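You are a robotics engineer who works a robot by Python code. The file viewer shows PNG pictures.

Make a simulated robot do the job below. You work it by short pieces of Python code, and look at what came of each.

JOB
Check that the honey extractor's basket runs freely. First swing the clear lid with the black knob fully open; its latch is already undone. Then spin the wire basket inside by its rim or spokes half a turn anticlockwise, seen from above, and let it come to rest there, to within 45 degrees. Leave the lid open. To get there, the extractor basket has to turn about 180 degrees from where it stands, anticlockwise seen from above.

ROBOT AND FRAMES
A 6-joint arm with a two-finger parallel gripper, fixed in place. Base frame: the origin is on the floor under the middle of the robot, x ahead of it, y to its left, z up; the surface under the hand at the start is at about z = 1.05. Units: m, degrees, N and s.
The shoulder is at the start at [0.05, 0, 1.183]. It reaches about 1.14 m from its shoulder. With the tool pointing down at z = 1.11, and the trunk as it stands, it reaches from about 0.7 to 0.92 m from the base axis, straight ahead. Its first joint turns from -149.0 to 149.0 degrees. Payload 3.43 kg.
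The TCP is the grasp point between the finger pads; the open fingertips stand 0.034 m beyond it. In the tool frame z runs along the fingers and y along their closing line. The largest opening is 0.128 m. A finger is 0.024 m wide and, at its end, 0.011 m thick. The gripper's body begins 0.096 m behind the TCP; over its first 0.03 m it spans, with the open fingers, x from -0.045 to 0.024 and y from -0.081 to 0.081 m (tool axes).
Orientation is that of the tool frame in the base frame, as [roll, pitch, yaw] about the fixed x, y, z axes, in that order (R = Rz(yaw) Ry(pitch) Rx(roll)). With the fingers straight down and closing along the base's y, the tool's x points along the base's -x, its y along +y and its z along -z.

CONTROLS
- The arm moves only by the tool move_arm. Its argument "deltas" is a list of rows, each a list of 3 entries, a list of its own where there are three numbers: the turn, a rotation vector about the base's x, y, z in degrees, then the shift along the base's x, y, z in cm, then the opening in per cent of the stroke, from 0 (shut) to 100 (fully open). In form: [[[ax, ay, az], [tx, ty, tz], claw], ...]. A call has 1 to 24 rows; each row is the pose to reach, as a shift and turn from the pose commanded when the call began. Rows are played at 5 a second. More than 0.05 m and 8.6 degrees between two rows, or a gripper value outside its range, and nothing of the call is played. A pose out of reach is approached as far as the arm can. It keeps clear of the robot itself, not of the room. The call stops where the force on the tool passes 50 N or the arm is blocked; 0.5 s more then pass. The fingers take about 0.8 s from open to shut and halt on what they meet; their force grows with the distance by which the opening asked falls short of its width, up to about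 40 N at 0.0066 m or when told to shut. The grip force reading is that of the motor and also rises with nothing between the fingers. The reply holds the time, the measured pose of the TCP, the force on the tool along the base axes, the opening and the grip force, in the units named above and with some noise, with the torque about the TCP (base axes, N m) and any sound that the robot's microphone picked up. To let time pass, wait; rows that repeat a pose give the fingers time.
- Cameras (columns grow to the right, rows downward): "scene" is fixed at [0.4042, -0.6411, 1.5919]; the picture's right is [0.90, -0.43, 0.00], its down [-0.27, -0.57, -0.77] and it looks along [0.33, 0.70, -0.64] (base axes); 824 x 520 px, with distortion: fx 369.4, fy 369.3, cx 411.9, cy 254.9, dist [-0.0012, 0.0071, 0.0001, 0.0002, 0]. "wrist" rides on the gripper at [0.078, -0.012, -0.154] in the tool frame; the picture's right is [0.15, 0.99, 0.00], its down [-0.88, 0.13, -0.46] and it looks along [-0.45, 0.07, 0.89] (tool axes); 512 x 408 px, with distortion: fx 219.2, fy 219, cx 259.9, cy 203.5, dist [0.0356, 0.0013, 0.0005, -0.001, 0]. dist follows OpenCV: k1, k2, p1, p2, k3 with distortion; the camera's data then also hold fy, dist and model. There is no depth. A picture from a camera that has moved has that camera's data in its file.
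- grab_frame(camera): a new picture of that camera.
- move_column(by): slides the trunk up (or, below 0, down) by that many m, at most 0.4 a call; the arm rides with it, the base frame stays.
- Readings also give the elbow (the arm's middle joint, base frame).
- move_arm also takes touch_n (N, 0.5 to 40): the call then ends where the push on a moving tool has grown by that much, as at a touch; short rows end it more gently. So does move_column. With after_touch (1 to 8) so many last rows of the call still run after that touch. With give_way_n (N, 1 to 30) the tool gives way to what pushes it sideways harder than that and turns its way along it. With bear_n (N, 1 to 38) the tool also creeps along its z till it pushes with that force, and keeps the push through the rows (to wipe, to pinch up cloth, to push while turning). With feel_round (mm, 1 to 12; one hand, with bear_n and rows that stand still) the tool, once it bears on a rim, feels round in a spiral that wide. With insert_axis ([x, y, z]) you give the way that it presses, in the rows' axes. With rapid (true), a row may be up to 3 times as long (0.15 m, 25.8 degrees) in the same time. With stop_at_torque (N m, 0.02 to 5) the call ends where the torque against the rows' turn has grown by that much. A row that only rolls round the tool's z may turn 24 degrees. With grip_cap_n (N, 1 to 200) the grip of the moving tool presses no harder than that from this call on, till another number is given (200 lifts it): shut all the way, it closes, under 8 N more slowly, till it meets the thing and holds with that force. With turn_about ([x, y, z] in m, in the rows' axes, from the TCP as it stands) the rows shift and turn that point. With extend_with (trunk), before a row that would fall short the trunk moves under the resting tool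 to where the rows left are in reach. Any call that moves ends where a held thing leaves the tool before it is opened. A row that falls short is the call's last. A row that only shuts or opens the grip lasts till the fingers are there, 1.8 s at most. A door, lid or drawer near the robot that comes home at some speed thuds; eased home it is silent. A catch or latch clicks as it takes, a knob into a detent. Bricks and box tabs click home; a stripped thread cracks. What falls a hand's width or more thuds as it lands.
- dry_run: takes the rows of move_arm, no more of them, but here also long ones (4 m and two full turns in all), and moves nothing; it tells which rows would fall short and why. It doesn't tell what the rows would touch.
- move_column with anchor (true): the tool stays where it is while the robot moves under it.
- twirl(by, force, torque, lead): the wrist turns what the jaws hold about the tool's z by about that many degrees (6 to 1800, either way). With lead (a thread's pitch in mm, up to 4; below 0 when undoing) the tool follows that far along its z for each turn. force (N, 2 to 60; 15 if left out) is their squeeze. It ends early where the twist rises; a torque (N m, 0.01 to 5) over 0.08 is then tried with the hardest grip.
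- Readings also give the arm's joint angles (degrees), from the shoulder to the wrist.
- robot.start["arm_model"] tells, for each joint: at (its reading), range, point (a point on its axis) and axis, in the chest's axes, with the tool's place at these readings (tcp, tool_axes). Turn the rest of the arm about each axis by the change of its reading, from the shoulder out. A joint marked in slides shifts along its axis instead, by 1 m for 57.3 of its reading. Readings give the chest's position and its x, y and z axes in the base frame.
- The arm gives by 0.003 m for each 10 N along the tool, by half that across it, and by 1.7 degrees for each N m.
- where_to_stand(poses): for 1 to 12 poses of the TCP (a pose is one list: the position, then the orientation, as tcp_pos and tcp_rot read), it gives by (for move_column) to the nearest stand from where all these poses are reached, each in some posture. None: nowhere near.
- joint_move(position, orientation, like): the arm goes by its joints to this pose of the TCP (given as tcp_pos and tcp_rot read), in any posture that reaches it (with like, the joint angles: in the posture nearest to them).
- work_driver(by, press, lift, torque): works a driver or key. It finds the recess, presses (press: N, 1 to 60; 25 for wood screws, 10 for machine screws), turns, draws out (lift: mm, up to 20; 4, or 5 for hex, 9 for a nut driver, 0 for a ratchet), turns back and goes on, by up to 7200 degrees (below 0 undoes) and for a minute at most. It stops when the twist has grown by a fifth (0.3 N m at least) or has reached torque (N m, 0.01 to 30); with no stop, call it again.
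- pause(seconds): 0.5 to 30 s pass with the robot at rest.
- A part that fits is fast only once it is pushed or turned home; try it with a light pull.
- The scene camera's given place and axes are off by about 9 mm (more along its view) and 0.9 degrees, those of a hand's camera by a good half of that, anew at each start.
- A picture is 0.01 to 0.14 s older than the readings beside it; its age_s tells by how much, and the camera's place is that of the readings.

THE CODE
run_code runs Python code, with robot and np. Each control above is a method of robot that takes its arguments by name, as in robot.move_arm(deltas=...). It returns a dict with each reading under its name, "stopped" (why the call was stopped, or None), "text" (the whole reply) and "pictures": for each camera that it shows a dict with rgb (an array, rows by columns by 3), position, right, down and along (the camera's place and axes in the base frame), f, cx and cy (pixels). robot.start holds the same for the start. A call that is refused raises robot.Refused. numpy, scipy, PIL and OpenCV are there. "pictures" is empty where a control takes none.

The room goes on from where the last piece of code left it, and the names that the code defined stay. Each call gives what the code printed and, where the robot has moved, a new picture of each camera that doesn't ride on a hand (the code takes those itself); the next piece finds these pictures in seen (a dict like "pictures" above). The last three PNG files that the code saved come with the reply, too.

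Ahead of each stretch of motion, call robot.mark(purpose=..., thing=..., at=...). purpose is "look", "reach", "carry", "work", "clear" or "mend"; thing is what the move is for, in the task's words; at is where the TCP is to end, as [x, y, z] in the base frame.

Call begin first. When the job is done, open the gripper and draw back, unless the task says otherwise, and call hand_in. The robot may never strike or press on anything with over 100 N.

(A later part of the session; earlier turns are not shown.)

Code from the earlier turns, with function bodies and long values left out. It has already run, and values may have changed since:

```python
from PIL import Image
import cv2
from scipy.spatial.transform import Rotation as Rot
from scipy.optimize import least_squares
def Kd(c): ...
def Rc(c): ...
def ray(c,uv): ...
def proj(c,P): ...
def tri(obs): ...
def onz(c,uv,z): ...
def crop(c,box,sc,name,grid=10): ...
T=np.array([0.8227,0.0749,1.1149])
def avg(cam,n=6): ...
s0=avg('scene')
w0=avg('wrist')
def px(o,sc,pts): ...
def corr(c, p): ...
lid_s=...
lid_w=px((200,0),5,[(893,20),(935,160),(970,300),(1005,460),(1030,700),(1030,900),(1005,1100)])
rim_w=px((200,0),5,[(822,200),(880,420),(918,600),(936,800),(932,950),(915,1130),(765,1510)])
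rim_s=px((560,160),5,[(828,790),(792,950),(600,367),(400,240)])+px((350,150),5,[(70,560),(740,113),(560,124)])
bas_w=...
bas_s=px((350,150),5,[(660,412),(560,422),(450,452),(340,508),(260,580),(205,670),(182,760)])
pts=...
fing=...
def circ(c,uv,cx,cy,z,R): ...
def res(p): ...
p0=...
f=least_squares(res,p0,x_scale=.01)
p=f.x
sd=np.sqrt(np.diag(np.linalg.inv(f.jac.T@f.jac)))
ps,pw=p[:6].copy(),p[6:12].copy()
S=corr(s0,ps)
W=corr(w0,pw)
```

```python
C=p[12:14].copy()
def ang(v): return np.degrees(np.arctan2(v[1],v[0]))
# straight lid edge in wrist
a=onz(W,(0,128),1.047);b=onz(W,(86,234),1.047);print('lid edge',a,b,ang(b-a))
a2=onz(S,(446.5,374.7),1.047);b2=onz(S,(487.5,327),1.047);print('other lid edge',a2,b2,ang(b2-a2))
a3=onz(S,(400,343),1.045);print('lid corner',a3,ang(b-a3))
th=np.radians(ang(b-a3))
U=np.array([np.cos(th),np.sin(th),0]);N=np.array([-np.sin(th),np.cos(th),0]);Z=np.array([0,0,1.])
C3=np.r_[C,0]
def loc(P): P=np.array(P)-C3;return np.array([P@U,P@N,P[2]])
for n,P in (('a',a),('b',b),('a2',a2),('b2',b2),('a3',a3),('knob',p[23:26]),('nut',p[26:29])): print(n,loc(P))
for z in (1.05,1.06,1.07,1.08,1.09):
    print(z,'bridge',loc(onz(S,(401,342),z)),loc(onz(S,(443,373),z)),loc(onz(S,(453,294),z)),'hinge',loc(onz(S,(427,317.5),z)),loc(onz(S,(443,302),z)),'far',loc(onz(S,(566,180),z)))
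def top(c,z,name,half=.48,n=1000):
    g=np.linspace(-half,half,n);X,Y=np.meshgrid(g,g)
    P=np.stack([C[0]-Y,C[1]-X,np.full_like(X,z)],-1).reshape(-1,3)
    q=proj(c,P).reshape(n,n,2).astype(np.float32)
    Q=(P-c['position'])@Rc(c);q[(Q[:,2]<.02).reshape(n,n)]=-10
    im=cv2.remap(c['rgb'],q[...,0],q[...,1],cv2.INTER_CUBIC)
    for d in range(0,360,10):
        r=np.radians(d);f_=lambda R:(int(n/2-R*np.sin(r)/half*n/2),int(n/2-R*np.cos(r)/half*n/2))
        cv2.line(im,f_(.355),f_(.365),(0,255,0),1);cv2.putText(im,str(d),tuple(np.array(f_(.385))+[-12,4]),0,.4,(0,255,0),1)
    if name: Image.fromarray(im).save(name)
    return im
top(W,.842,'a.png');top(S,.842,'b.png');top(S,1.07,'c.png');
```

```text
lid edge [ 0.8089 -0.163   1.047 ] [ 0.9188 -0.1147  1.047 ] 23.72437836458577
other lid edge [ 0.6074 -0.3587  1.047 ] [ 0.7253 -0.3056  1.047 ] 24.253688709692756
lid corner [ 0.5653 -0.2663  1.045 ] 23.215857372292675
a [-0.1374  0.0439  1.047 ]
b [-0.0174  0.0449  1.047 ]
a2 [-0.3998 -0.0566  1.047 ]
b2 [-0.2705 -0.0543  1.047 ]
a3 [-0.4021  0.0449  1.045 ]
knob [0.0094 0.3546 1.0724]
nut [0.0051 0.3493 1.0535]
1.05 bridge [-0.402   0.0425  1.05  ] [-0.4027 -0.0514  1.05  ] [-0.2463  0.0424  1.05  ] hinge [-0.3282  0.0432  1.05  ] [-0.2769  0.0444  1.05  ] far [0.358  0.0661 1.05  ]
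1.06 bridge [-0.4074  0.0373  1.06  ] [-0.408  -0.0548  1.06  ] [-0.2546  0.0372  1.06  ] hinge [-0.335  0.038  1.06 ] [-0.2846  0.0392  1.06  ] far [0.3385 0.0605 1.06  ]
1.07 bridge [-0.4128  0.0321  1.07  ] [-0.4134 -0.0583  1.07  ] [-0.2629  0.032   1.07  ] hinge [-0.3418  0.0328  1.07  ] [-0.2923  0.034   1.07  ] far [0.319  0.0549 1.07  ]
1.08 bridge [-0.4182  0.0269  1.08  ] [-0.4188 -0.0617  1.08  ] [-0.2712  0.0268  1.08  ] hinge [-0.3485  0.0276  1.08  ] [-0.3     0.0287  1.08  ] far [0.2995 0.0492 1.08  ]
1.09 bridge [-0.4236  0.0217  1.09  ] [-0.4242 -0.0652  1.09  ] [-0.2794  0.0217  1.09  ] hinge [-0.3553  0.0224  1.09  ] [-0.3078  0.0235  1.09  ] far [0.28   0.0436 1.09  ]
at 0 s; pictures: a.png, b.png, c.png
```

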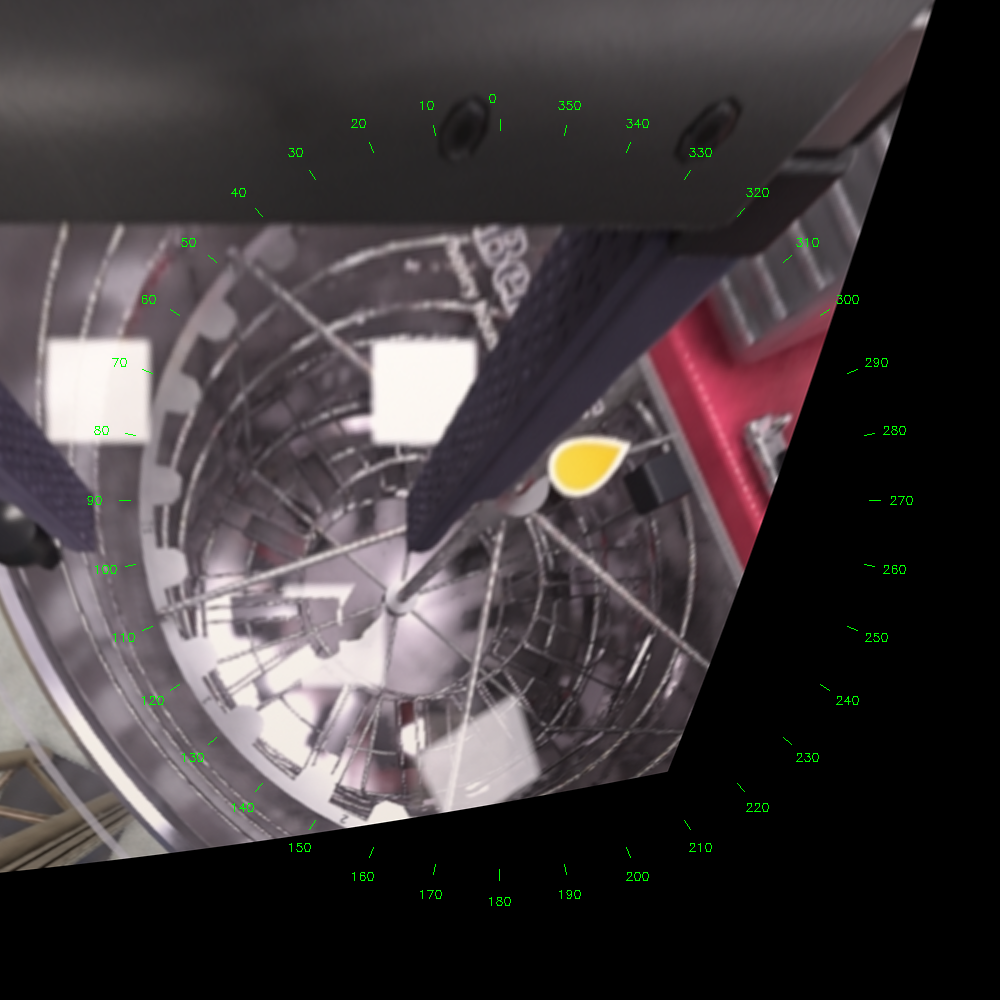

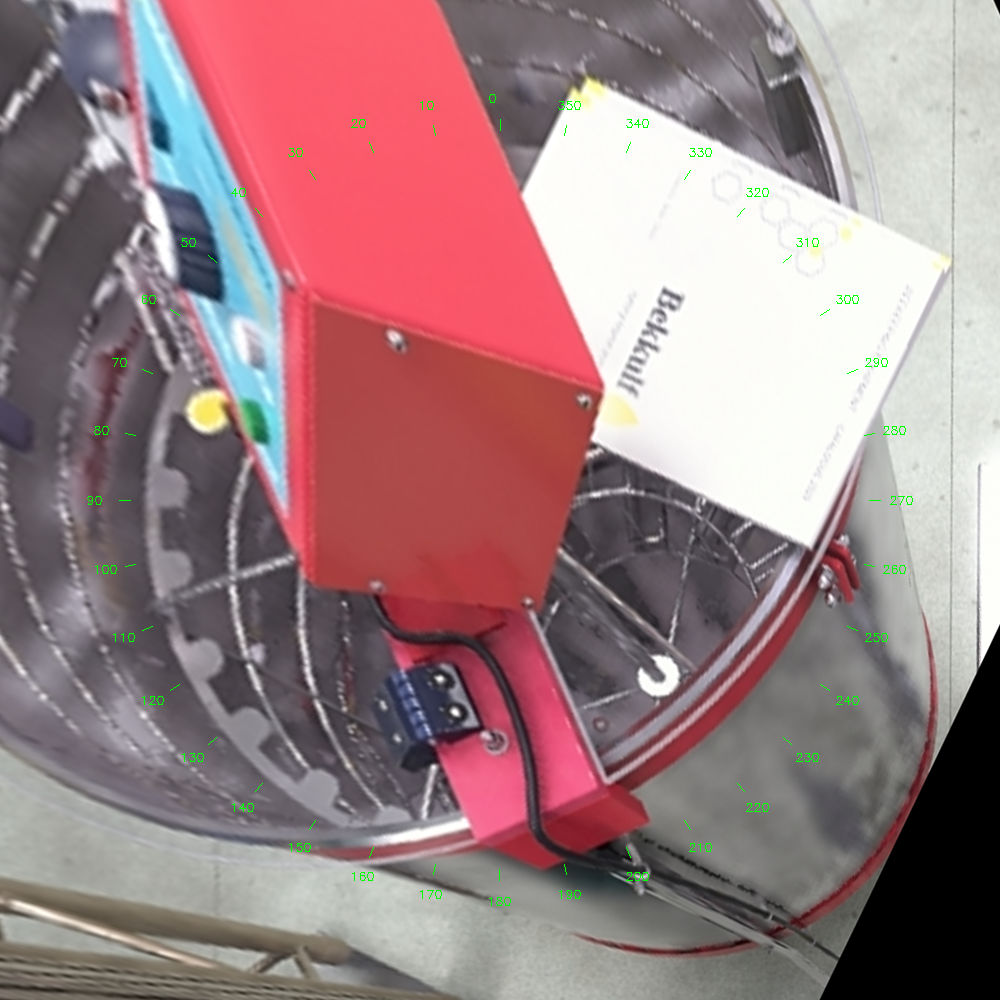

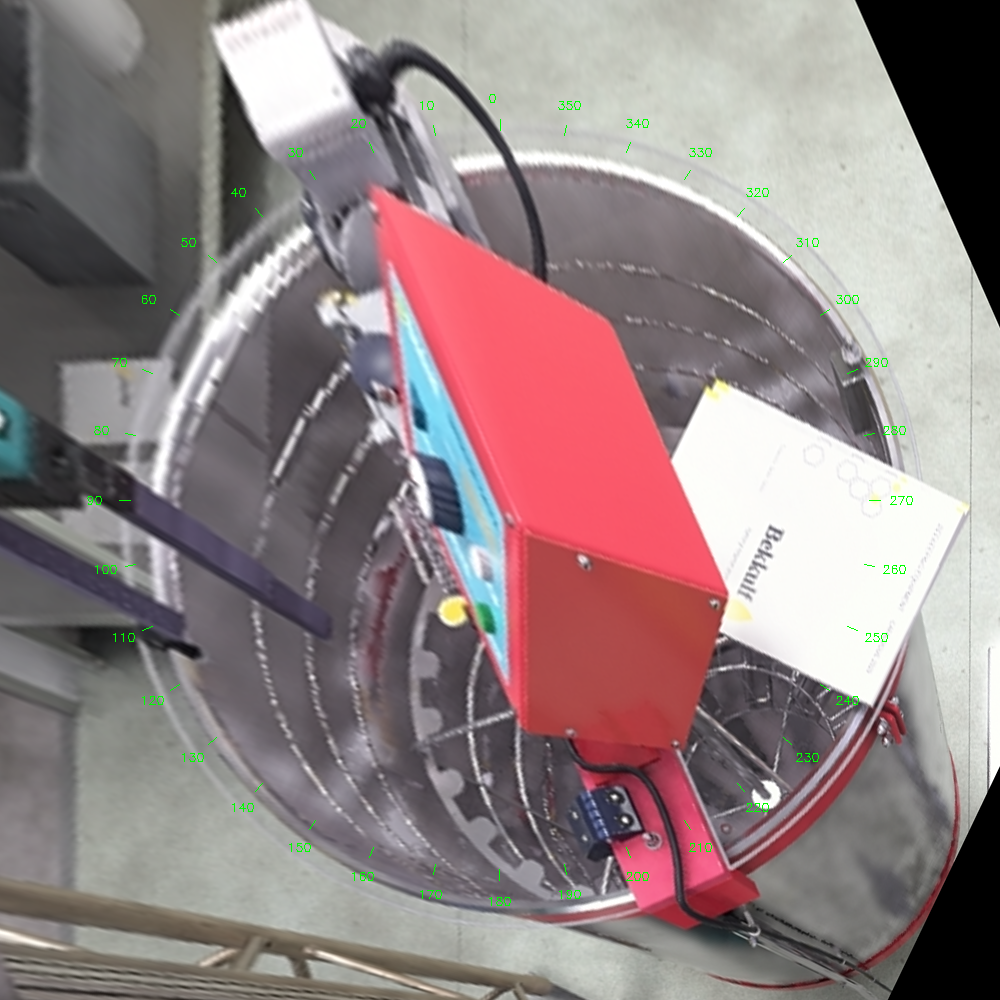

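```python
th=np.radians(24.2)
U=np.array([np.cos(th),np.sin(th),0]);N=np.array([-np.sin(th),np.cos(th),0])
def glob(u,n,z): return C3+u*U+n*N+z*Z
def onpl(c,uv,nv,val):
    o,v=ray(c,uv);return o+v*(val-(o-C3)@nv)/(v@nv)
print('truss',[onz(S,q,0) for q in ((331,373),(272,363),(343,320),(265,366),(336,376))])
print('lid edge',loc(a),loc(b),loc(a2),loc(b2))
for n_ in (.04,.045):
  print('bridge highlight wrist',loc(onpl(W,(8,166),N,n_)),loc(onpl(W,(63,229),N,n_)))
  print('bridge highlight scene',loc(onpl(S,(445,368.5),N,-n_)),loc(onpl(S,(467,343.5),N,-n_)))
for z in (1.06,1.07,1.08):
    print(z,'bridge',loc(onz(S,(401,342),z)),loc(onz(S,(443,373),z)),'hinge',loc(onz(S,(427,317.5),z)),loc(onz(S,(443,302),z)),'far',loc(onz(S,(563,182),z)),'bracket',loc(onz(S,(450,304),z)),loc(onz(S,(479,322),z)))
for u0 in (-.27,-.29,-.31):
    q=[loc(onpl(S,uv,U,u0)) for uv in ((455,272),(528,246.5),(571,318),(490,329))]
    print(u0,q,'far',loc(onz(S,(587.5,186.5),q[1][2])),loc(onz(S,(622,243),q[2][2])))
print('shoulder',loc([.05,0,1.18]),'knob',loc(p[23:26]))
print('motor box',[loc(onpl(S,uv,N,0)) for uv in ((586,172),(600,159))])
crop(s0,(220,50,480,230),5,'a.png')
crop(s0,(540,165,590,205),20,'b.png')
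```

```text
truss [array([0.4914, 0.4379, 0.    ]), array([0.2434, 0.6204, 0.    ]), array([0.6452, 0.7311, 0.    ]), array([ 0.2093,  0.6179, -0.    ]), array([0.5084, 0.4115, 0.    ])]
lid edge [-0.1367  0.0462  1.047 ] [-0.0166  0.0452  1.047 ] [-0.4007 -0.0497  1.047 ] [-0.2714 -0.0496  1.047 ]
bridge highlight wrist [-0.1059  0.04    1.0593] [-0.0339  0.04    1.0592]
bridge highlight scene [-0.3912 -0.04    1.0441] [-0.3247 -0.04    1.0438]
bridge highlight wrist [-0.1059  0.045   1.0635] [-0.0353  0.045   1.0634]
bridge highlight scene [-0.3995 -0.045   1.0588] [-0.3347 -0.045   1.0585]
1.06 bridge [-0.4067  0.0443  1.06  ] [-0.4089 -0.0478  1.06  ] hinge [-0.3343  0.0438  1.06  ] [-0.2839  0.0441  1.06  ] far [0.3223 0.0566 1.06  ] bracket [-0.2794  0.0307  1.06  ] [-0.2816 -0.0359  1.06  ]
1.07 bridge [-0.4122  0.0392  1.07  ] [-0.4144 -0.0512  1.07  ] hinge [-0.3411  0.0387  1.07  ] [-0.2917  0.039   1.07  ] far [0.303  0.0513 1.07  ] bracket [-0.2873  0.0258  1.07  ] [-0.2894 -0.0394  1.07  ]
1.08 bridge [-0.4177  0.0341  1.08  ] [-0.4198 -0.0545  1.08  ] hinge [-0.348   0.0336  1.08  ] [-0.2995  0.0339  1.08  ] far [0.2837 0.046  1.08  ] bracket [-0.2952  0.021   1.08  ] [-0.2973 -0.043   1.08  ]
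-0.27 [array([-0.27  ,  0.0323,  1.1359]), array([-0.27  , -0.0852,  1.2551]), array([-0.27  , -0.1739,  1.1649]), array([-0.27  , -0.0546,  1.0438])] far [-0.0417 -0.0879  1.2551] [-0.0333 -0.1761  1.1649]
-0.29 [array([-0.29  ,  0.0202,  1.1571]), array([-0.29  , -0.0917,  1.2707]), array([-0.29  , -0.1763,  1.1847]), array([-0.29  , -0.0626,  1.0694])] far [-0.0724 -0.0944  1.2707] [-0.0644 -0.1784  1.1847]
-0.31 [array([-0.31  ,  0.0082,  1.1783]), array([-0.31  , -0.0983,  1.2863]), array([-0.31  , -0.1787,  1.2046]), array([-0.31  , -0.0706,  1.0949])] far [-0.1031 -0.1008  1.2863] [-0.0955 -0.1807  1.2046]
shoulder [-0.7621  0.506   1.18  ] knob [0.0155 0.3544 1.0724]
motor box [array([ 0.3027, -0.    ,  1.1184]), array([ 0.4157, -0.    ,  1.1149])]
at 0 s; pictures: a.png, b.png
```

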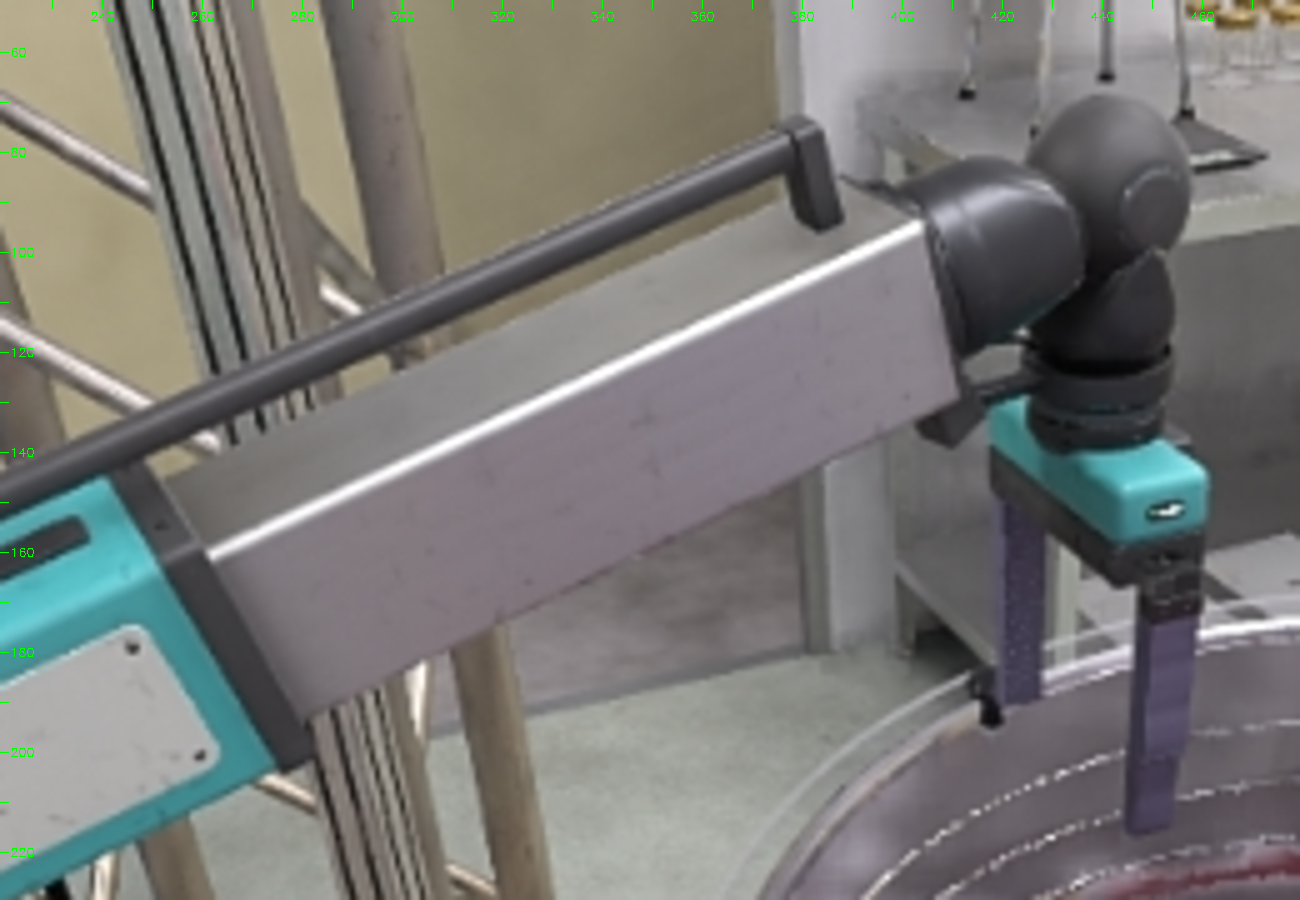

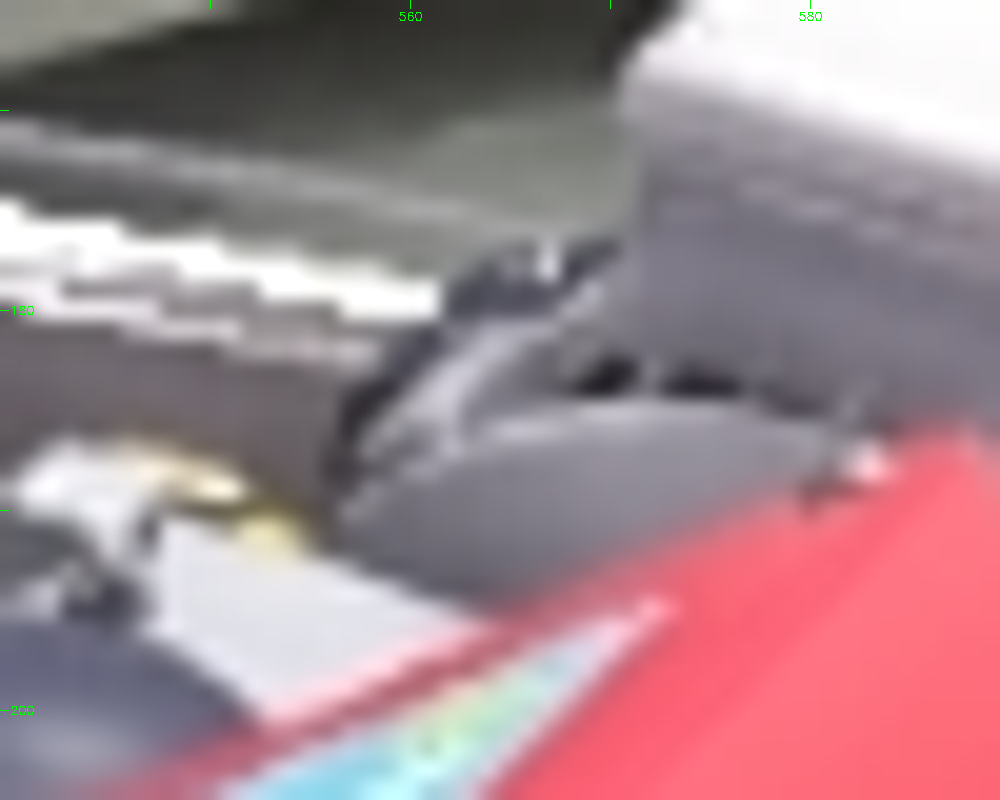

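```python
am=robot.start['arm_model'];q0=np.array(am['at'])
def rv(ax,deg): ax=np.array(ax,float);return Rot.from_rotvec(ax/np.linalg.norm(ax)*np.radians(deg)).as_matrix()
LW=0.246
def ik(P,R,zs,prev=None):
    Wp=P-LW*R[:,2];sh=np.array([.05,0,zs]);v=Wp-sh;L=np.linalg.norm(v)
    yaw=np.arctan2(v[1],v[0]);el=np.arcsin(v[2]/L)
    A=rv(Z,np.degrees(yaw))@rv([0,-1,0],np.degrees(el))
    # at q5=q6=q7=0 : tool z=+x, tool y=+y, tool x=-z
    T0=np.array([[0,0,1],[0,1,0],[-1,0,0.]])
    e=Rot.from_matrix(A.T@R@T0.T).as_euler('XYX',degrees=True)
    wrap=lambda x:(x+180)%360-180
    sols=[np.array([e[0],-e[1],e[2]]),np.array([wrap(e[0]+180),e[1],wrap(e[2]+180)])]
    s_=sols[0] if prev is None else min(sols,key=lambda s:np.abs(s-prev[3:]).sum())
    return np.r_[-np.degrees(yaw),90+np.degrees(el),15.82+(L-0.7963)*57.3,s_],A,Wp,sh
R0=Rot.from_euler('xyz',[180,.1,179.9],degrees=True).as_matrix()
print(ik(T,R0,1.183)[0])
def boxpts(lo,hi,st=.02):
    g=[np.linspace(l,h,max(2,int(np.ceil((h-l)/st))+1)) for l,h in zip(lo,hi)]
    return np.stack(np.meshgrid(*g),-1).reshape(-1,3)
body=np.vstack([boxpts((-.045,-.081,-.15),(.024,.081,-.096)),boxpts((-.033,-.033,-.28),(.033,.033,-.15)),boxpts((.03,-.03,-.185),(.1,.01,-.145))])
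def fingers(wd): return np.vstack([boxpts((-.012,wd/2,-.096),(.012,wd/2+.011,.034)),boxpts((-.012,-wd/2-.011,-.096),(.012,-wd/2,.034))])
def armpts(A,Wp,sh):
    L=np.linalg.norm(Wp-sh)
    return np.vstack([boxpts((.38,-.043,-.043),(L-.09,.043,.043)),boxpts((L-.09,-.035,-.035),(L,.035,.035)),boxpts((.1,-.06,-.06),(.42,.06,.06),.04)])@A.T+sh
B=np.array([U,N,Z]).T
HN,HZ=.045,1.066
def L_(Q): return (Q-C3)@B
def d_lid(Q,t):
    q=L_(Q)-[0,HN,HZ];q=q@rv([1,0,0],t)+[0,HN,HZ]
    dr=np.maximum(np.maximum(np.hypot(q[:,0],q[:,1])-.404,.045-q[:,1]),0);dz=np.maximum(abs(q[:,2]-1.047)-.003,0)
    return np.hypot(dr,dz).min()
def d_box(Q):
    q=L_(Q)-[-.18,-.078,1.17];q=q@rv([1,0,0],45)
    d1=np.linalg.norm(np.maximum(abs(q)-[.12,.08,.082],0),axis=1).min()
    q=L_(Q)-[.14,0,1.14];d2=np.linalg.norm(np.maximum(abs(q)-[.2,.06,.09],0),axis=1).min()
    q=L_(Q)-[0,0,1.05];d3=np.linalg.norm(np.maximum(abs(q)-[.41,.046,.025],0),axis=1).min()
    return min(d1,d2,d3)
def d_tank(Q):
    q=L_(Q);return np.hypot(np.maximum(abs(np.hypot(q[:,0],q[:,1])-.379)-.01,0),np.maximum(q[:,2]-1.044,0)).min()
Kn=glob(.013,.353,1.072);H=glob(0,HN,HZ)
def gripR(az,el):  # az: heading of the tool from U toward -N; el: down tilt
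    h=np.cos(np.radians(az))*U-np.sin(np.radians(az))*N
    z=h*np.cos(np.radians(el))-Z*np.sin(np.radians(el));y=np.cross(Z,h);return np.array([np.cross(y,z),y,z]).T
def evalg(az,el,flip,zs,tmax=115,verbose=False):
    Rg=gripR(az,el)@(rv(Z,180) if flip else np.eye(3));Pg=Kn-.022*Rg[:,2];prev=None;out=[]
    for t in np.linspace(0,tmax,13):
        M=rv(U,t);P=H+M@(Pg-H);R=M@Rg
        q,A,Wp,sh=ik(P,R,zs,prev);prev=q
        ap=armpts(A,Wp,sh);bp=body@R.T+P
        out.append(np.r_[t,q,d_lid(ap,t),d_lid(bp,t),d_box(np.vstack([ap,bp])),d_tank(np.vstack([ap,bp]))])
    o=np.array(out)
    if verbose: print(o.round(3))
    return o
for flip in (0,1):
 for az in (15,30,45,60):
  for el in (10,20,30,40):
    o=evalg(az,el,flip,1.23)
    print(flip,az,el,'ext %.1f %.1f'%(o[:,3].min(),o[:,3].max()),'q5 %.0f %.0f q6 %.0f %.0f q7 %.0f %.0f'%(o[:,4].min(),o[:,4].max(),o[:,5].min(),o[:,5].max(),o[:,6].min(),o[:,6].max()),o[:,7:].min(0).round(3))
```

```text
[  -5.5397  102.9138   15.8044   -0.0101 -102.8142    5.6374]
0 15 10 ext 0.7 19.5 q5 -108 76 q6 -70 -6 q7 8 110 [0.015 0.004 0.01  0.015]
0 15 20 ext 1.3 21.5 q5 -22 84 q6 -78 -14 q7 5 38 [0.01  0.007 0.01  0.023]
0 15 30 ext 2.2 23.6 q5 -10 90 q6 -87 -28 q7 4 36 [0.004 0.023 0.    0.037]
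0 15 40 ext 3.7 25.8 q5 -6 96 q6 -95 -42 q7 3 34 [0.    0.054 0.    0.064]
0 30 10 ext 1.7 22.3 q5 -90 65 q6 -82 -26 q7 37 96 [0.044 0.019 0.046 0.025]
0 30 20 ext 2.2 24.0 q5 -61 73 q6 -88 -30 q7 31 67 [0.032 0.04  0.046 0.046]
0 30 30 ext 3.2 25.9 q5 -39 80 q6 -95 -37 q7 26 47 [0.019 0.057 0.027 0.066]
0 30 40 ext 4.5 27.7 q5 -26 87 q6 -102 -47 q7 23 45 [0.004 0.074 0.004 0.085]
0 45 10 ext 4.0 25.4 q5 -86 56 q6 -94 -46 q7 49 95 [0.063 0.019 0.083 0.028]
0 45 20 ext 4.4 27.0 q5 -69 64 q6 -99 -48 q7 45 80 [0.046 0.04  0.079 0.047]
0 45 30 ext 5.2 28.5 q5 -53 72 q6 -105 -52 q7 41 66 [0.027 0.06  0.055 0.067]
0 45 40 ext 6.3 30.0 q5 -39 80 q6 -110 -58 q7 38 56 [0.009 0.079 0.027 0.085]
0 60 10 ext 7.2 28.7 q5 -83 48 q6 -106 -65 q7 56 96 [0.072 0.035 0.117 0.05 ]
0 60 20 ext 7.5 30.0 q5 -71 56 q6 -110 -65 q7 54 87 [0.051 0.048 0.098 0.063]
0 60 30 ext 8.1 31.3 q5 -58 65 q6 -115 -67 q7 52 78 [0.029 0.064 0.071 0.076]
0 60 40 ext 8.8 32.4 q5 -46 74 q6 -119 -70 q7 50 70 [0.007 0.081 0.042 0.091]
1 15 10 ext 0.7 19.5 q5 -108 76 q6 -70 -6 q7 -172 -70 [0.015 0.    0.011 0.004]
1 15 20 ext 1.3 21.5 q5 -22 84 q6 -78 -14 q7 -175 -142 [0.01  0.02  0.01  0.026]
1 15 30 ext 2.2 23.6 q5 -10 90 q6 -87 -28 q7 -176 -144 [0.004 0.042 0.    0.048]
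1 15 40 ext 3.7 25.8 q5 -6 96 q6 -95 -42 q7 -177 -146 [0.    0.063 0.    0.069]
1 30 10 ext 1.7 22.3 q5 -90 65 q6 -82 -26 q7 -143 -84 [0.044 0.    0.046 0.004]
1 30 20 ext 2.2 24.0 q5 -61 73 q6 -88 -30 q7 -149 -113 [0.032 0.02  0.046 0.026]
1 30 30 ext 3.2 25.9 q5 -39 80 q6 -95 -37 q7 -154 -133 [0.019 0.042 0.027 0.048]
1 30 40 ext 4.5 27.7 q5 -26 87 q6 -102 -47 q7 -157 -135 [0.004 0.063 0.004 0.069]
1 45 10 ext 4.0 25.4 q5 -86 56 q6 -94 -46 q7 -131 -85 [0.063 0.001 0.082 0.017]
1 45 20 ext 4.4 27.0 q5 -69 64 q6 -99 -48 q7 -135 -100 [0.046 0.02  0.08  0.032]
1 45 30 ext 5.2 28.5 q5 -53 72 q6 -105 -52 q7 -139 -114 [0.027 0.042 0.055 0.051]
1 45 40 ext 6.3 30.0 q5 -39 80 q6 -110 -58 q7 -142 -124 [0.009 0.063 0.027 0.07 ]
1 60 10 ext 7.2 28.7 q5 -83 48 q6 -106 -65 q7 -124 -84 [0.072 0.032 0.117 0.048]
1 60 20 ext 7.5 30.0 q5 -71 56 q6 -110 -65 q7 -126 -93 [0.051 0.04  0.098 0.056]
1 60 30 ext 8.1 31.3 q5 -58 65 q6 -115 -67 q7 -128 -102 [0.029 0.054 0.071 0.068]
1 60 40 ext 8.8 32.4 q5 -46 74 q6 -119 -70 q7 -130 -110 [0.007 0.069 0.042 0.082]
at 0 s; pictures: none, as the robot has not moved
```

```python
AZ=30;DEP=.021
def elf(t): return np.interp(t,[0,100,130],[35,10,10])
def lidpose(t,dr=0,du=0):
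    H=glob(0,HN,HZ);Rg=gripR(AZ,elf(t));Pg=Kn+dr*N+du*U-DEP*Rg[:,2];M=rv(U,t);return H+M@(Pg-H),M@Rg
def check(poses,ts,zs):
    prev=np.array([0,0,0,0,-90,0.])
    for (P,R),t in zip(poses,ts):
        q,A,Wp,sh=ik(P,R,zs,prev);prev=q;ap=armpts(A,Wp,sh);bp=body@R.T+P;al=np.vstack([ap,bp])
        print(round(t),P.round(3),q.round(1),'lid arm/body %.3f %.3f box %.3f tank %.3f %.3f'%(d_lid(ap,t),d_lid(bp,t),d_box(al),d_tank(ap),d_tank(bp)))
ts=np.arange(0,121,15)
def spokepose(phi,r=.26,z=.862,yaw=None):
    P=np.r_[C+r*np.array([np.cos(np.radians(phi)),np.sin(np.radians(phi))]),z]
    return P,rv(Z,phi-180 if yaw is None else yaw)@np.diag([-1,1,-1.])
for zs in (1.183,1.23):
    print(zs);check([lidpose(t) for t in ts],ts,zs)
    check([spokepose(f_,.23) for f_ in (108,128,148,168)],[100]*4,zs)
```

```text
1.183
0 [0.803 0.18  1.084] [-19.9  94.1   3.9 -29.7 -46.   37. ] lid arm/body 0.152 0.063 box 0.259 tank 0.164 0.075
15 [0.808 0.166 1.164] [-15.3 102.7   4.5 -11.8 -51.6  31.1] lid arm/body 0.145 0.057 box 0.227 tank 0.217 0.138
30 [0.822 0.134 1.238] [ -8.9 109.4   6.1   3.7 -58.   29. ] lid arm/body 0.134 0.053 box 0.192 tank 0.251 0.207
45 [0.843 0.086 1.301] [ -1.4 113.6   8.4  17.6 -63.9  30.1] lid arm/body 0.121 0.047 box 0.162 tank 0.277 0.274
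60 [0.87  0.025 1.348] [  6.3 115.4  11.2  29.9 -69.   33.3] lid arm/body 0.102 0.039 box 0.146 tank 0.290 0.328
75 [ 0.901 -0.045  1.376] [ 13.4 115.   14.3  40.6 -73.1  37.9] lid arm/body 0.082 0.032 box 0.142 tank 0.287 0.372
90 [ 0.934 -0.12   1.384] [ 19.5 112.9  17.5  49.6 -76.4  43.6] lid arm/body 0.065 0.024 box 0.087 tank 0.271 0.393
105 [ 0.967 -0.194  1.371] [ 24.6 109.5  20.7  58.2 -79.8  49.5] lid arm/body 0.050 0.019 box 0.049 tank 0.249 0.351
120 [ 0.998 -0.263  1.337] [ 28.8 104.6  24.   67.6 -84.   55.1] lid arm/body 0.032 0.019 box 0.046 tank 0.220 0.285
100 [0.881 0.07  0.862] [ -4.8  84.9  18.2   0.  -84.9  76.8] lid arm/body 0.130 0.123 box 0.121 tank 0.039 0.038
100 [0.811 0.032 0.862] [ -2.4  84.4  14.    0.  -84.4  54.4] lid arm/body 0.126 0.110 box 0.115 tank 0.036 0.038
100 [ 0.757 -0.027  0.862] [  2.2  84.   11.    0.  -84.   29.8] lid arm/body 0.095 0.071 box 0.064 tank 0.035 0.038
100 [ 0.728 -0.101  0.862] [  8.5  83.8   9.7   0.  -83.8   3.5] lid arm/body 0.042 0.023 box 0.013 tank 0.035 0.038
1.23
0 [0.803 0.18  1.084] [-19.9  89.5   3.8 -32.1 -42.   40.4] lid arm/body 0.152 0.063 box 0.259 tank 0.164 0.075
15 [0.808 0.166 1.164] [-15.3  98.3   4.  -12.6 -47.3  32.3] lid arm/body 0.148 0.057 box 0.227 tank 0.228 0.138
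30 [0.822 0.134 1.238] [ -8.9 105.3   5.3   3.9 -53.8  28.7] lid arm/body 0.140 0.053 box 0.192 tank 0.264 0.207
45 [0.843 0.086 1.301] [ -1.4 109.8   7.4  18.2 -60.3  28.7] lid arm/body 0.128 0.047 box 0.162 tank 0.292 0.274
60 [0.87  0.025 1.348] [  6.3 111.9  10.2  30.7 -66.   31.4] lid arm/body 0.108 0.039 box 0.146 tank 0.308 0.328
75 [ 0.901 -0.045  1.376] [ 13.4 111.7  13.3  41.3 -70.7  35.7] lid arm/body 0.087 0.032 box 0.142 tank 0.307 0.372
90 [ 0.934 -0.12   1.384] [ 19.5 109.9  16.5  50.2 -74.4  41.2] lid arm/body 0.070 0.024 box 0.087 tank 0.292 0.393
105 [ 0.967 -0.194  1.371] [ 24.6 106.5  19.9  58.6 -78.3  47. ] lid arm/body 0.055 0.019 box 0.049 tank 0.271 0.351
120 [ 0.998 -0.263  1.337] [ 28.8 101.8  23.4  67.9 -82.9  52.4] lid arm/body 0.037 0.019 box 0.046 tank 0.242 0.285
100 [0.881 0.07  0.862] [ -4.8  81.7  18.5   0.  -81.7  76.8] lid arm/body 0.131 0.123 box 0.121 tank 0.049 0.038
100 [0.811 0.032 0.862] [ -2.4  80.9  14.4   0.  -80.9  54.4] lid arm/body 0.126 0.110 box 0.115 tank 0.045 0.038
100 [ 0.757 -0.027  0.862] [  2.2  80.2  11.4   0.  -80.2  29.8] lid arm/body 0.096 0.071 box 0.064 tank 0.043 0.038
100 [ 0.728 -0.101  0.862] [  8.5  79.9  10.1   0.  -79.9   3.5] lid arm/body 0.043 0.023 box 0.013 tank 0.044 0.038
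at 0 s; pictures: none, as the robot has not moved
```

```python
def meas(r): return np.array(r['tcp_pos']),Rot.from_euler('xyz',r['tcp_rot'],degrees=True).as_matrix()
cmd=[T.copy(),np.diag([-1,1,-1.]),100.]
def rows_for(poses): return [[Rot.from_matrix(R@cmd[1].T).as_rotvec(degrees=True).tolist(),((P-cmd[0])*100).tolist(),float(g)] for P,R,g in poses]
def go(poses,**kw):
    global last
    r=robot.move_arm(deltas=rows_for(poses),**kw);last=r
    if r['stopped']: cmd[0],cmd[1]=meas(r);cmd[2]=poses[-1][2]
    else: cmd[:]=[poses[-1][0].copy(),poses[-1][1].copy(),poses[-1][2]]
    print(r['text']);print('stopped',r['stopped'],'err mm',((meas(r)[0]-poses[-1][0])*1000).round(1),'deg',Rot.from_matrix(meas(r)[1]@poses[-1][1].T).as_rotvec(degrees=True).round(1));return r
def line(P,R,g,n,start=None,ease=True):
    P0,R0,g0=start or cmd;v=Rot.from_matrix(R@R0.T).as_rotvec();out=[]
    for i in range(1,n+1):
        s=i/n
        if ease: s=.5*s+.5*(3*s*s-2*s**3)
        out.append((P0+(P-P0)*s,Rot.from_rotvec(v*s).as_matrix()@R0,g0+(g-g0)*s))
    return out
Pg,Rg=lidpose(0);Ppre=Pg-.055*Rg[:,2]
robot.mark(purpose='reach',thing='black knob of the clear lid',at=Ppre.tolist())
r=robot.move_column(by=.045);print(r['text'])
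cmd[0]=cmd[0]+[0,0,.045]
w1=avg('wrist',4)
path=line(Ppre,Rg,50,11)
path=[(P+Z*.012*np.sin(np.pi*(i+1)/11),R,g) for i,(P,R,g) in enumerate(path)]
print([round((fingers(g*.00128)@R.T+P)[:,2].min(),3) for P,R,g in path])
print(robot.dry_run(deltas=rows_for(path))['text'])
assert np.linalg.norm(meas(r)[0]-cmd[0])<.003
go(path)
w2=avg('wrist',4)
crop(w2,(0,0,512,408),2.5,'a.png',20)
print(proj(corr(w2,pw),Kn),proj(corr(w1,pw),Kn))
crop(w1,(0,0,512,408),2.5,'b.png',20)
```

```text
t: 1.2
tcp_pos: [0.8225, 0.0757, 1.1587]
tcp_rot: [180.0, 0.1, 179.9]
ft_force: [-0.6, 0.4, -1.0]
moment: [0.01, 0.0, 0.0]
gripper_width: 0.1279
grasp_force: 0.0
joint angles: [-5.5, 102.8, 0.0, 15.8, 0.0, -102.8, 5.5]
elbow: [0.7242, 0.066, 1.3819]
trunk travel left (down, up): [-0.703, 0.007]
chest position: [-0.0006, 0.0002, 1.2277]
chest axes: [[1.0, 0.0, 0.0], [0.0, 1.0, -0.0001], [0.0, 0.0001, 1.0]]
[np.float64(1.126), np.float64(1.125), np.float64(1.123), np.float64(1.119), np.float64(1.115), np.float64(1.111), np.float64(1.106), np.float64(1.101), np.float64(1.096), np.float64(1.091), np.float64(1.086)]
every row is in reach
t: 3.9
tcp_pos: [0.7566, 0.1845, 1.1155]
tcp_rot: [179.8, 54.9, 174.2]
ft_force: [0.8, 0.7, 0.1]
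moment: [-0.02, -0.04, 0.03]
gripper_width: 0.064
grasp_force: 0.1
joint angles: [-21.9, 93.0, 0.0, 1.6, -31.8, -46.1, 40.1]
elbow: [0.4656, 0.1648, 1.2517]
joints allow a turn about the tool's z of: [130.0, -210.0]
trunk travel left (down, up): [-0.703, 0.007]
chest position: [-0.0007, 0.0001, 1.2278]
chest axes: [[1.0, 0.0, 0.0001], [0.0, 1.0, 0.0], [-0.0001, 0.0, 1.0]]
stopped None err mm [-1.1  0.  -0.1] deg [0.1 0.1 0.2]
[[260.0396 178.0303]] [[349.9547 182.0422]]
at 4 s; pictures: scene, a.png, b.png
```

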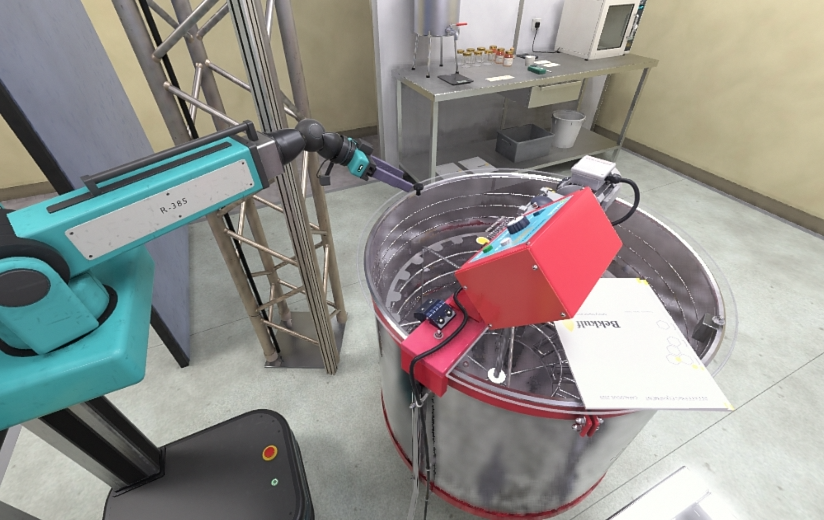

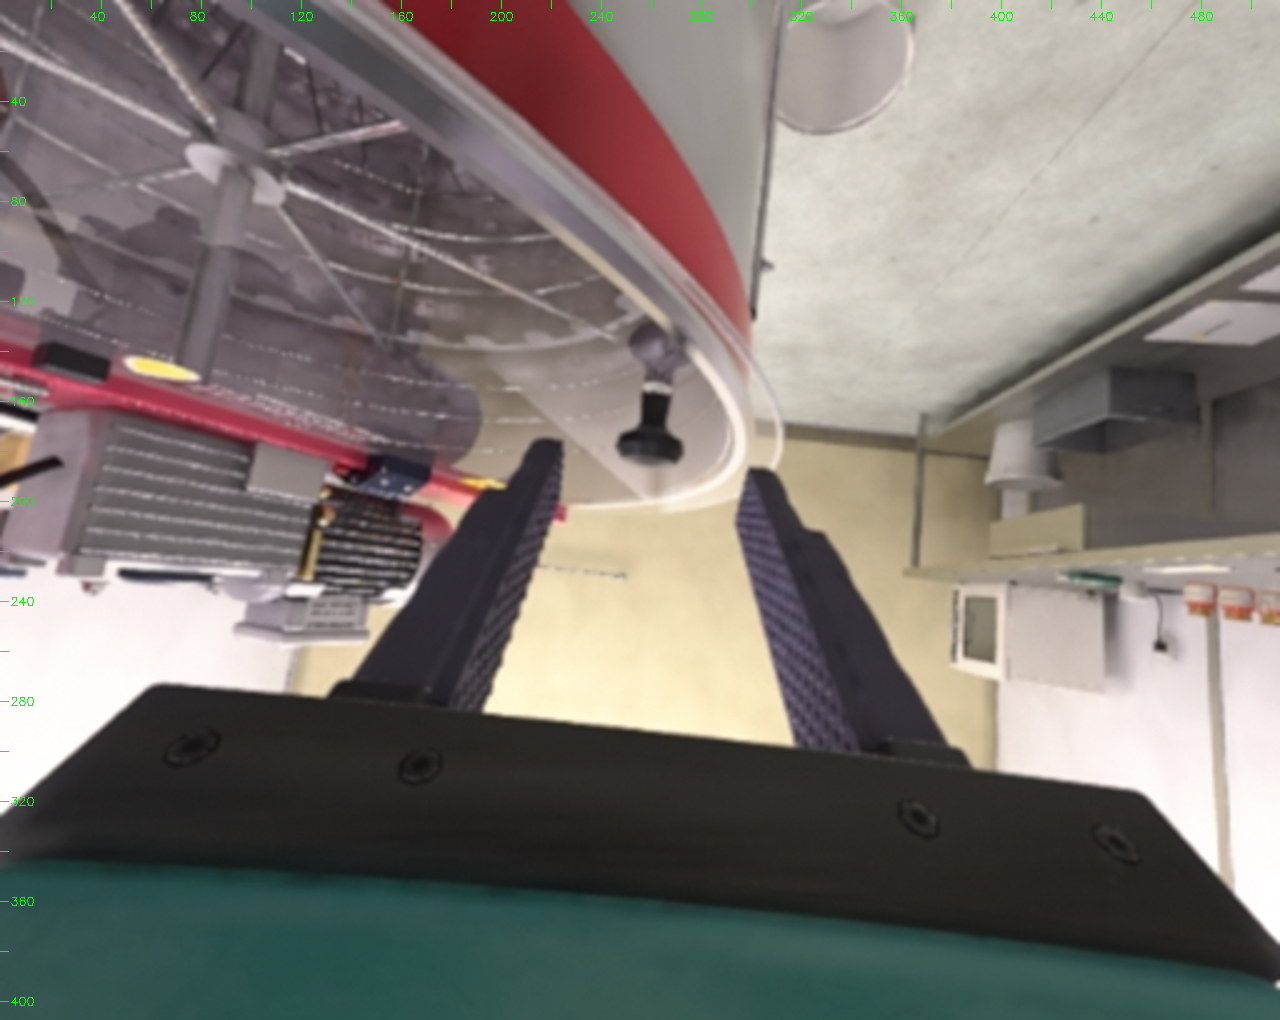

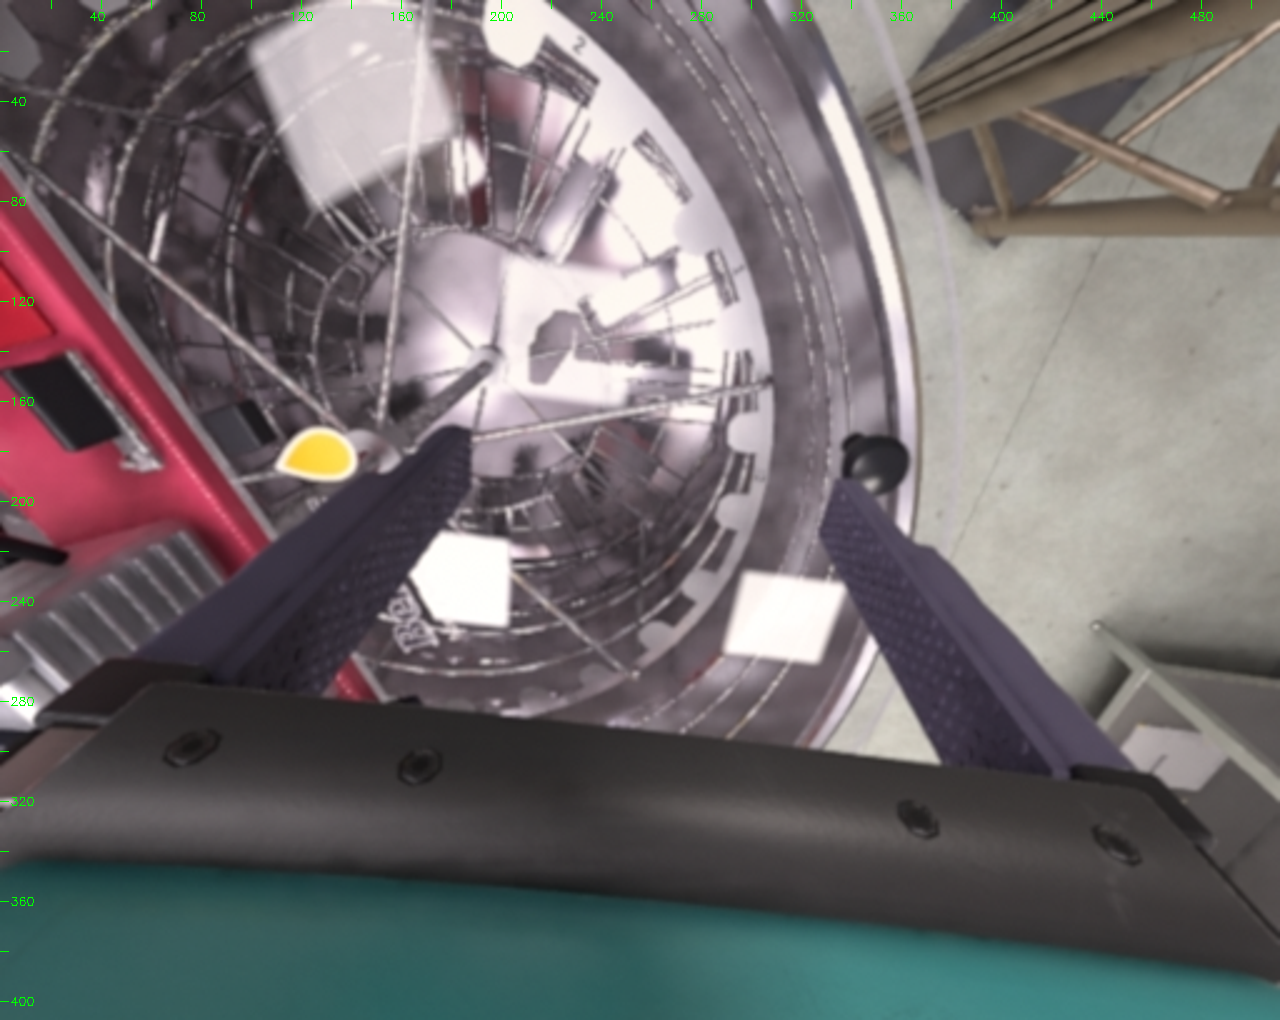

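```python
W1=corr(w1,pw);W2=corr(w2,pw)
k=tri([(W,(369.5,203)),(W1,(350.3,185)),(W2,(259.5,178))]);print(k,loc(k[0]))
print('yel',tri([(W,(104,196)),(W1,(127,181)),(W2,(64.5,147))]))
print('hub top',tri([(W,(133,188.5)),(W1,(147,180)),(W2,(93.5,69))]))
print('stem base',onpl(W2,(262,156),U,loc(k[0])[0]))
print('hinge pred',proj(W2,[glob(u,HN,HZ) for u in (.288,.338)]))
crop(w2,(120,160,230,230),10,'a.png')
crop(w2,(225,120,315,200),10,'b.png')
crop(w2,(0,120,200,270),6,'c.png')
```

```text
(array([0.8219, 0.179 , 1.0725]), [0.0013245667874230691, 0.001045956563516034, 0.001765503205689216]) [0.0154 0.3528 1.0725]
yel (array([ 0.866 , -0.0851,  1.0483]), [0.0013318919436701273, 0.00034893946189872076, 0.0013286696218764485])
hub top (array([ 0.9402, -0.1449,  0.879 ]), [0.004607651279082246, 0.0012036617505315921, 0.0038502715674574306])
stem base [0.8227 0.1772 1.0459]
hinge pred [[203.3249 204.2689]
 [214.2164 207.2106]]
at 4 s; pictures: a.png, b.png, c.png
```

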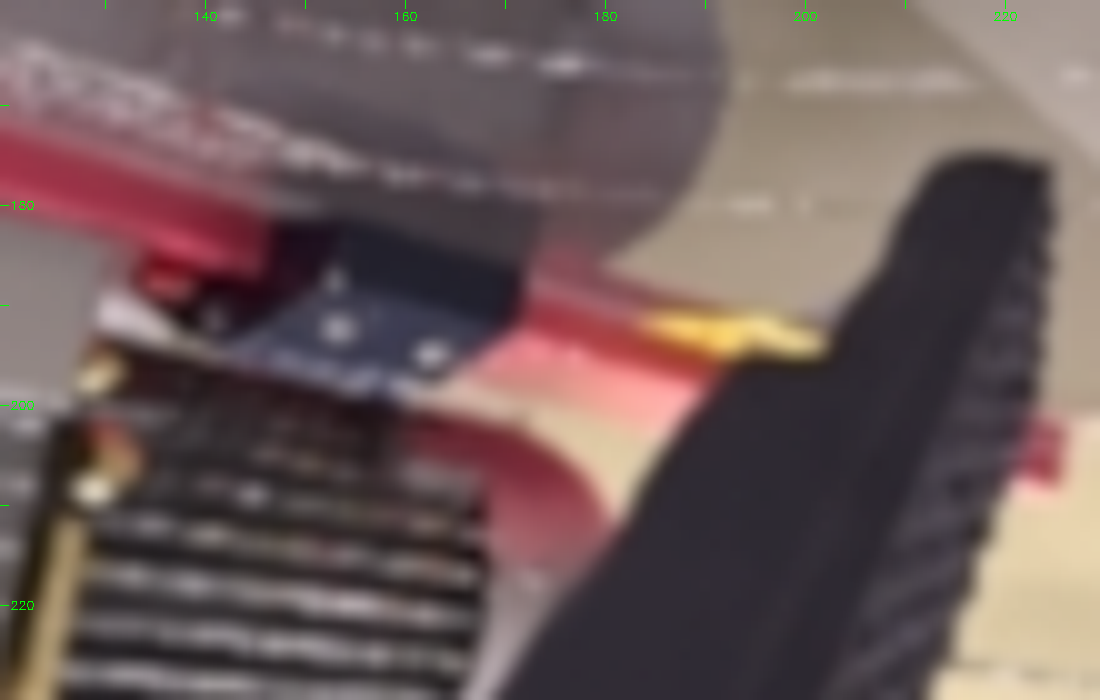

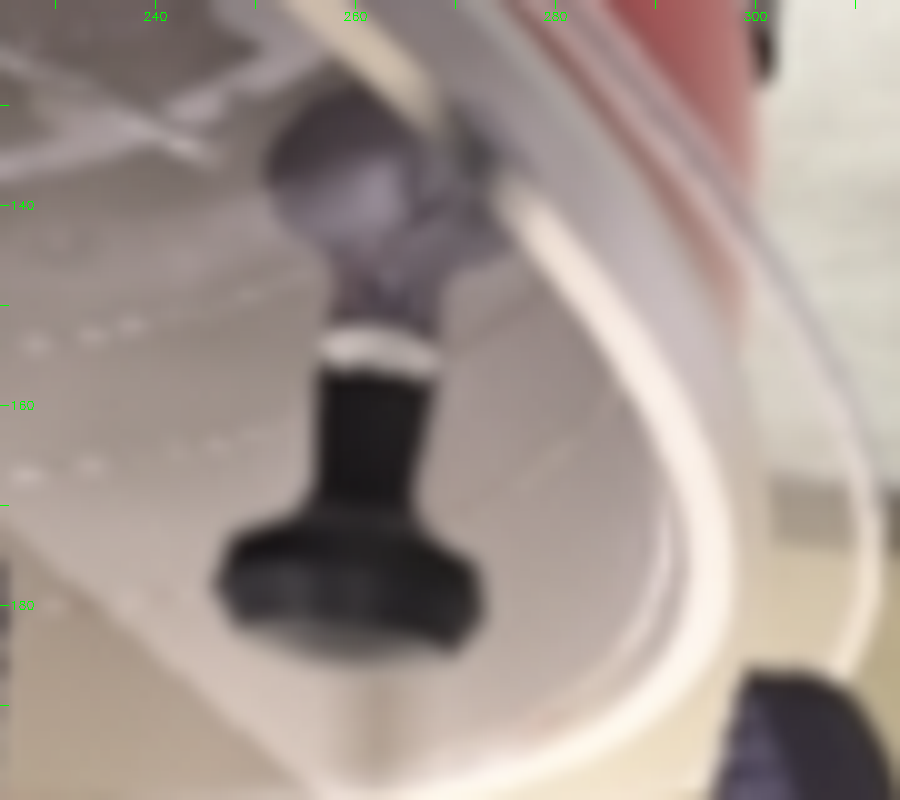

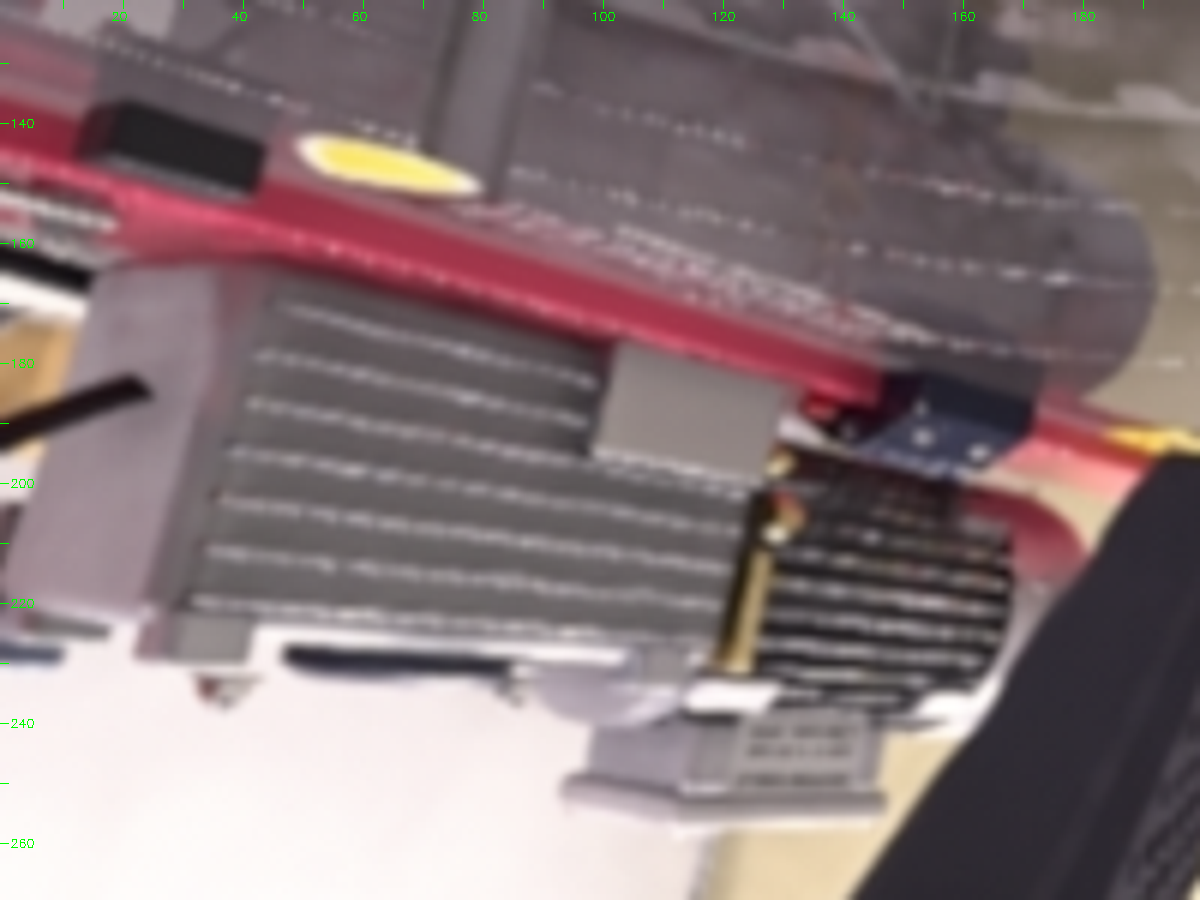

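```python
for n_ in (.035,.045):
    print('hinge',loc(onpl(W2,(143,194),N,n_)),loc(onpl(W2,(161,198),N,n_)),'bridge hl',loc(onpl(W2,(60,161),N,n_)),loc(onpl(W2,(176,194.5),N,n_)))
for a_,b_ in (((571,168.5),(116.5,253)),((586,155),(147,253.5)),((602,178),(93,251))):
    t_=tri([(S,a_),(W2,b_)]);print(loc(t_[0]),t_[1])
t_=tri([(W1,(71,213)),(W,(35.5,234)),(W2,(47,170))]);print('fin',loc(t_[0]),t_[1])
for z in (1.066,1.07,1.074,1.078): print(z,loc(onz(S,(427,317.7),z)),loc(onz(S,(443,302.5),z)))
```

```text
hinge [0.1111 0.035  1.0765] [0.1559 0.035  1.0758] bridge hl [-0.0294  0.035   1.0572] [0.1962 0.035  1.0586]
hinge [0.1039 0.045  1.0779] [0.1477 0.045  1.0771] bridge hl [-0.0332  0.045   1.0589] [0.187  0.045  1.0604]
[ 0.113  -0.01    1.2046] [0.0007937106985744453, 0.0007937106985746435]
[ 0.1889 -0.0143  1.2095] [0.0021368053954622076, 0.0021368053954621213]
[ 0.1062 -0.0791  1.2084] [0.00017012714050242865, 0.0001701271405022296]
fin [-0.0397  0.0291  1.0744] [0.0006863543731575296, 0.0015933253802968158, 0.001237991308259641]
1.066 [-0.3388  0.0404  1.066 ] [-0.2896  0.0402  1.066 ]
1.07 [-0.3415  0.0384  1.07  ] [-0.2927  0.0382  1.07  ]
1.074 [-0.3443  0.0363  1.074 ] [-0.2958  0.0362  1.074 ]
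1.078 [-0.347   0.0343  1.078 ] [-0.299   0.0341  1.078 ]
at 4 s; pictures: none, as the robot has not moved
```

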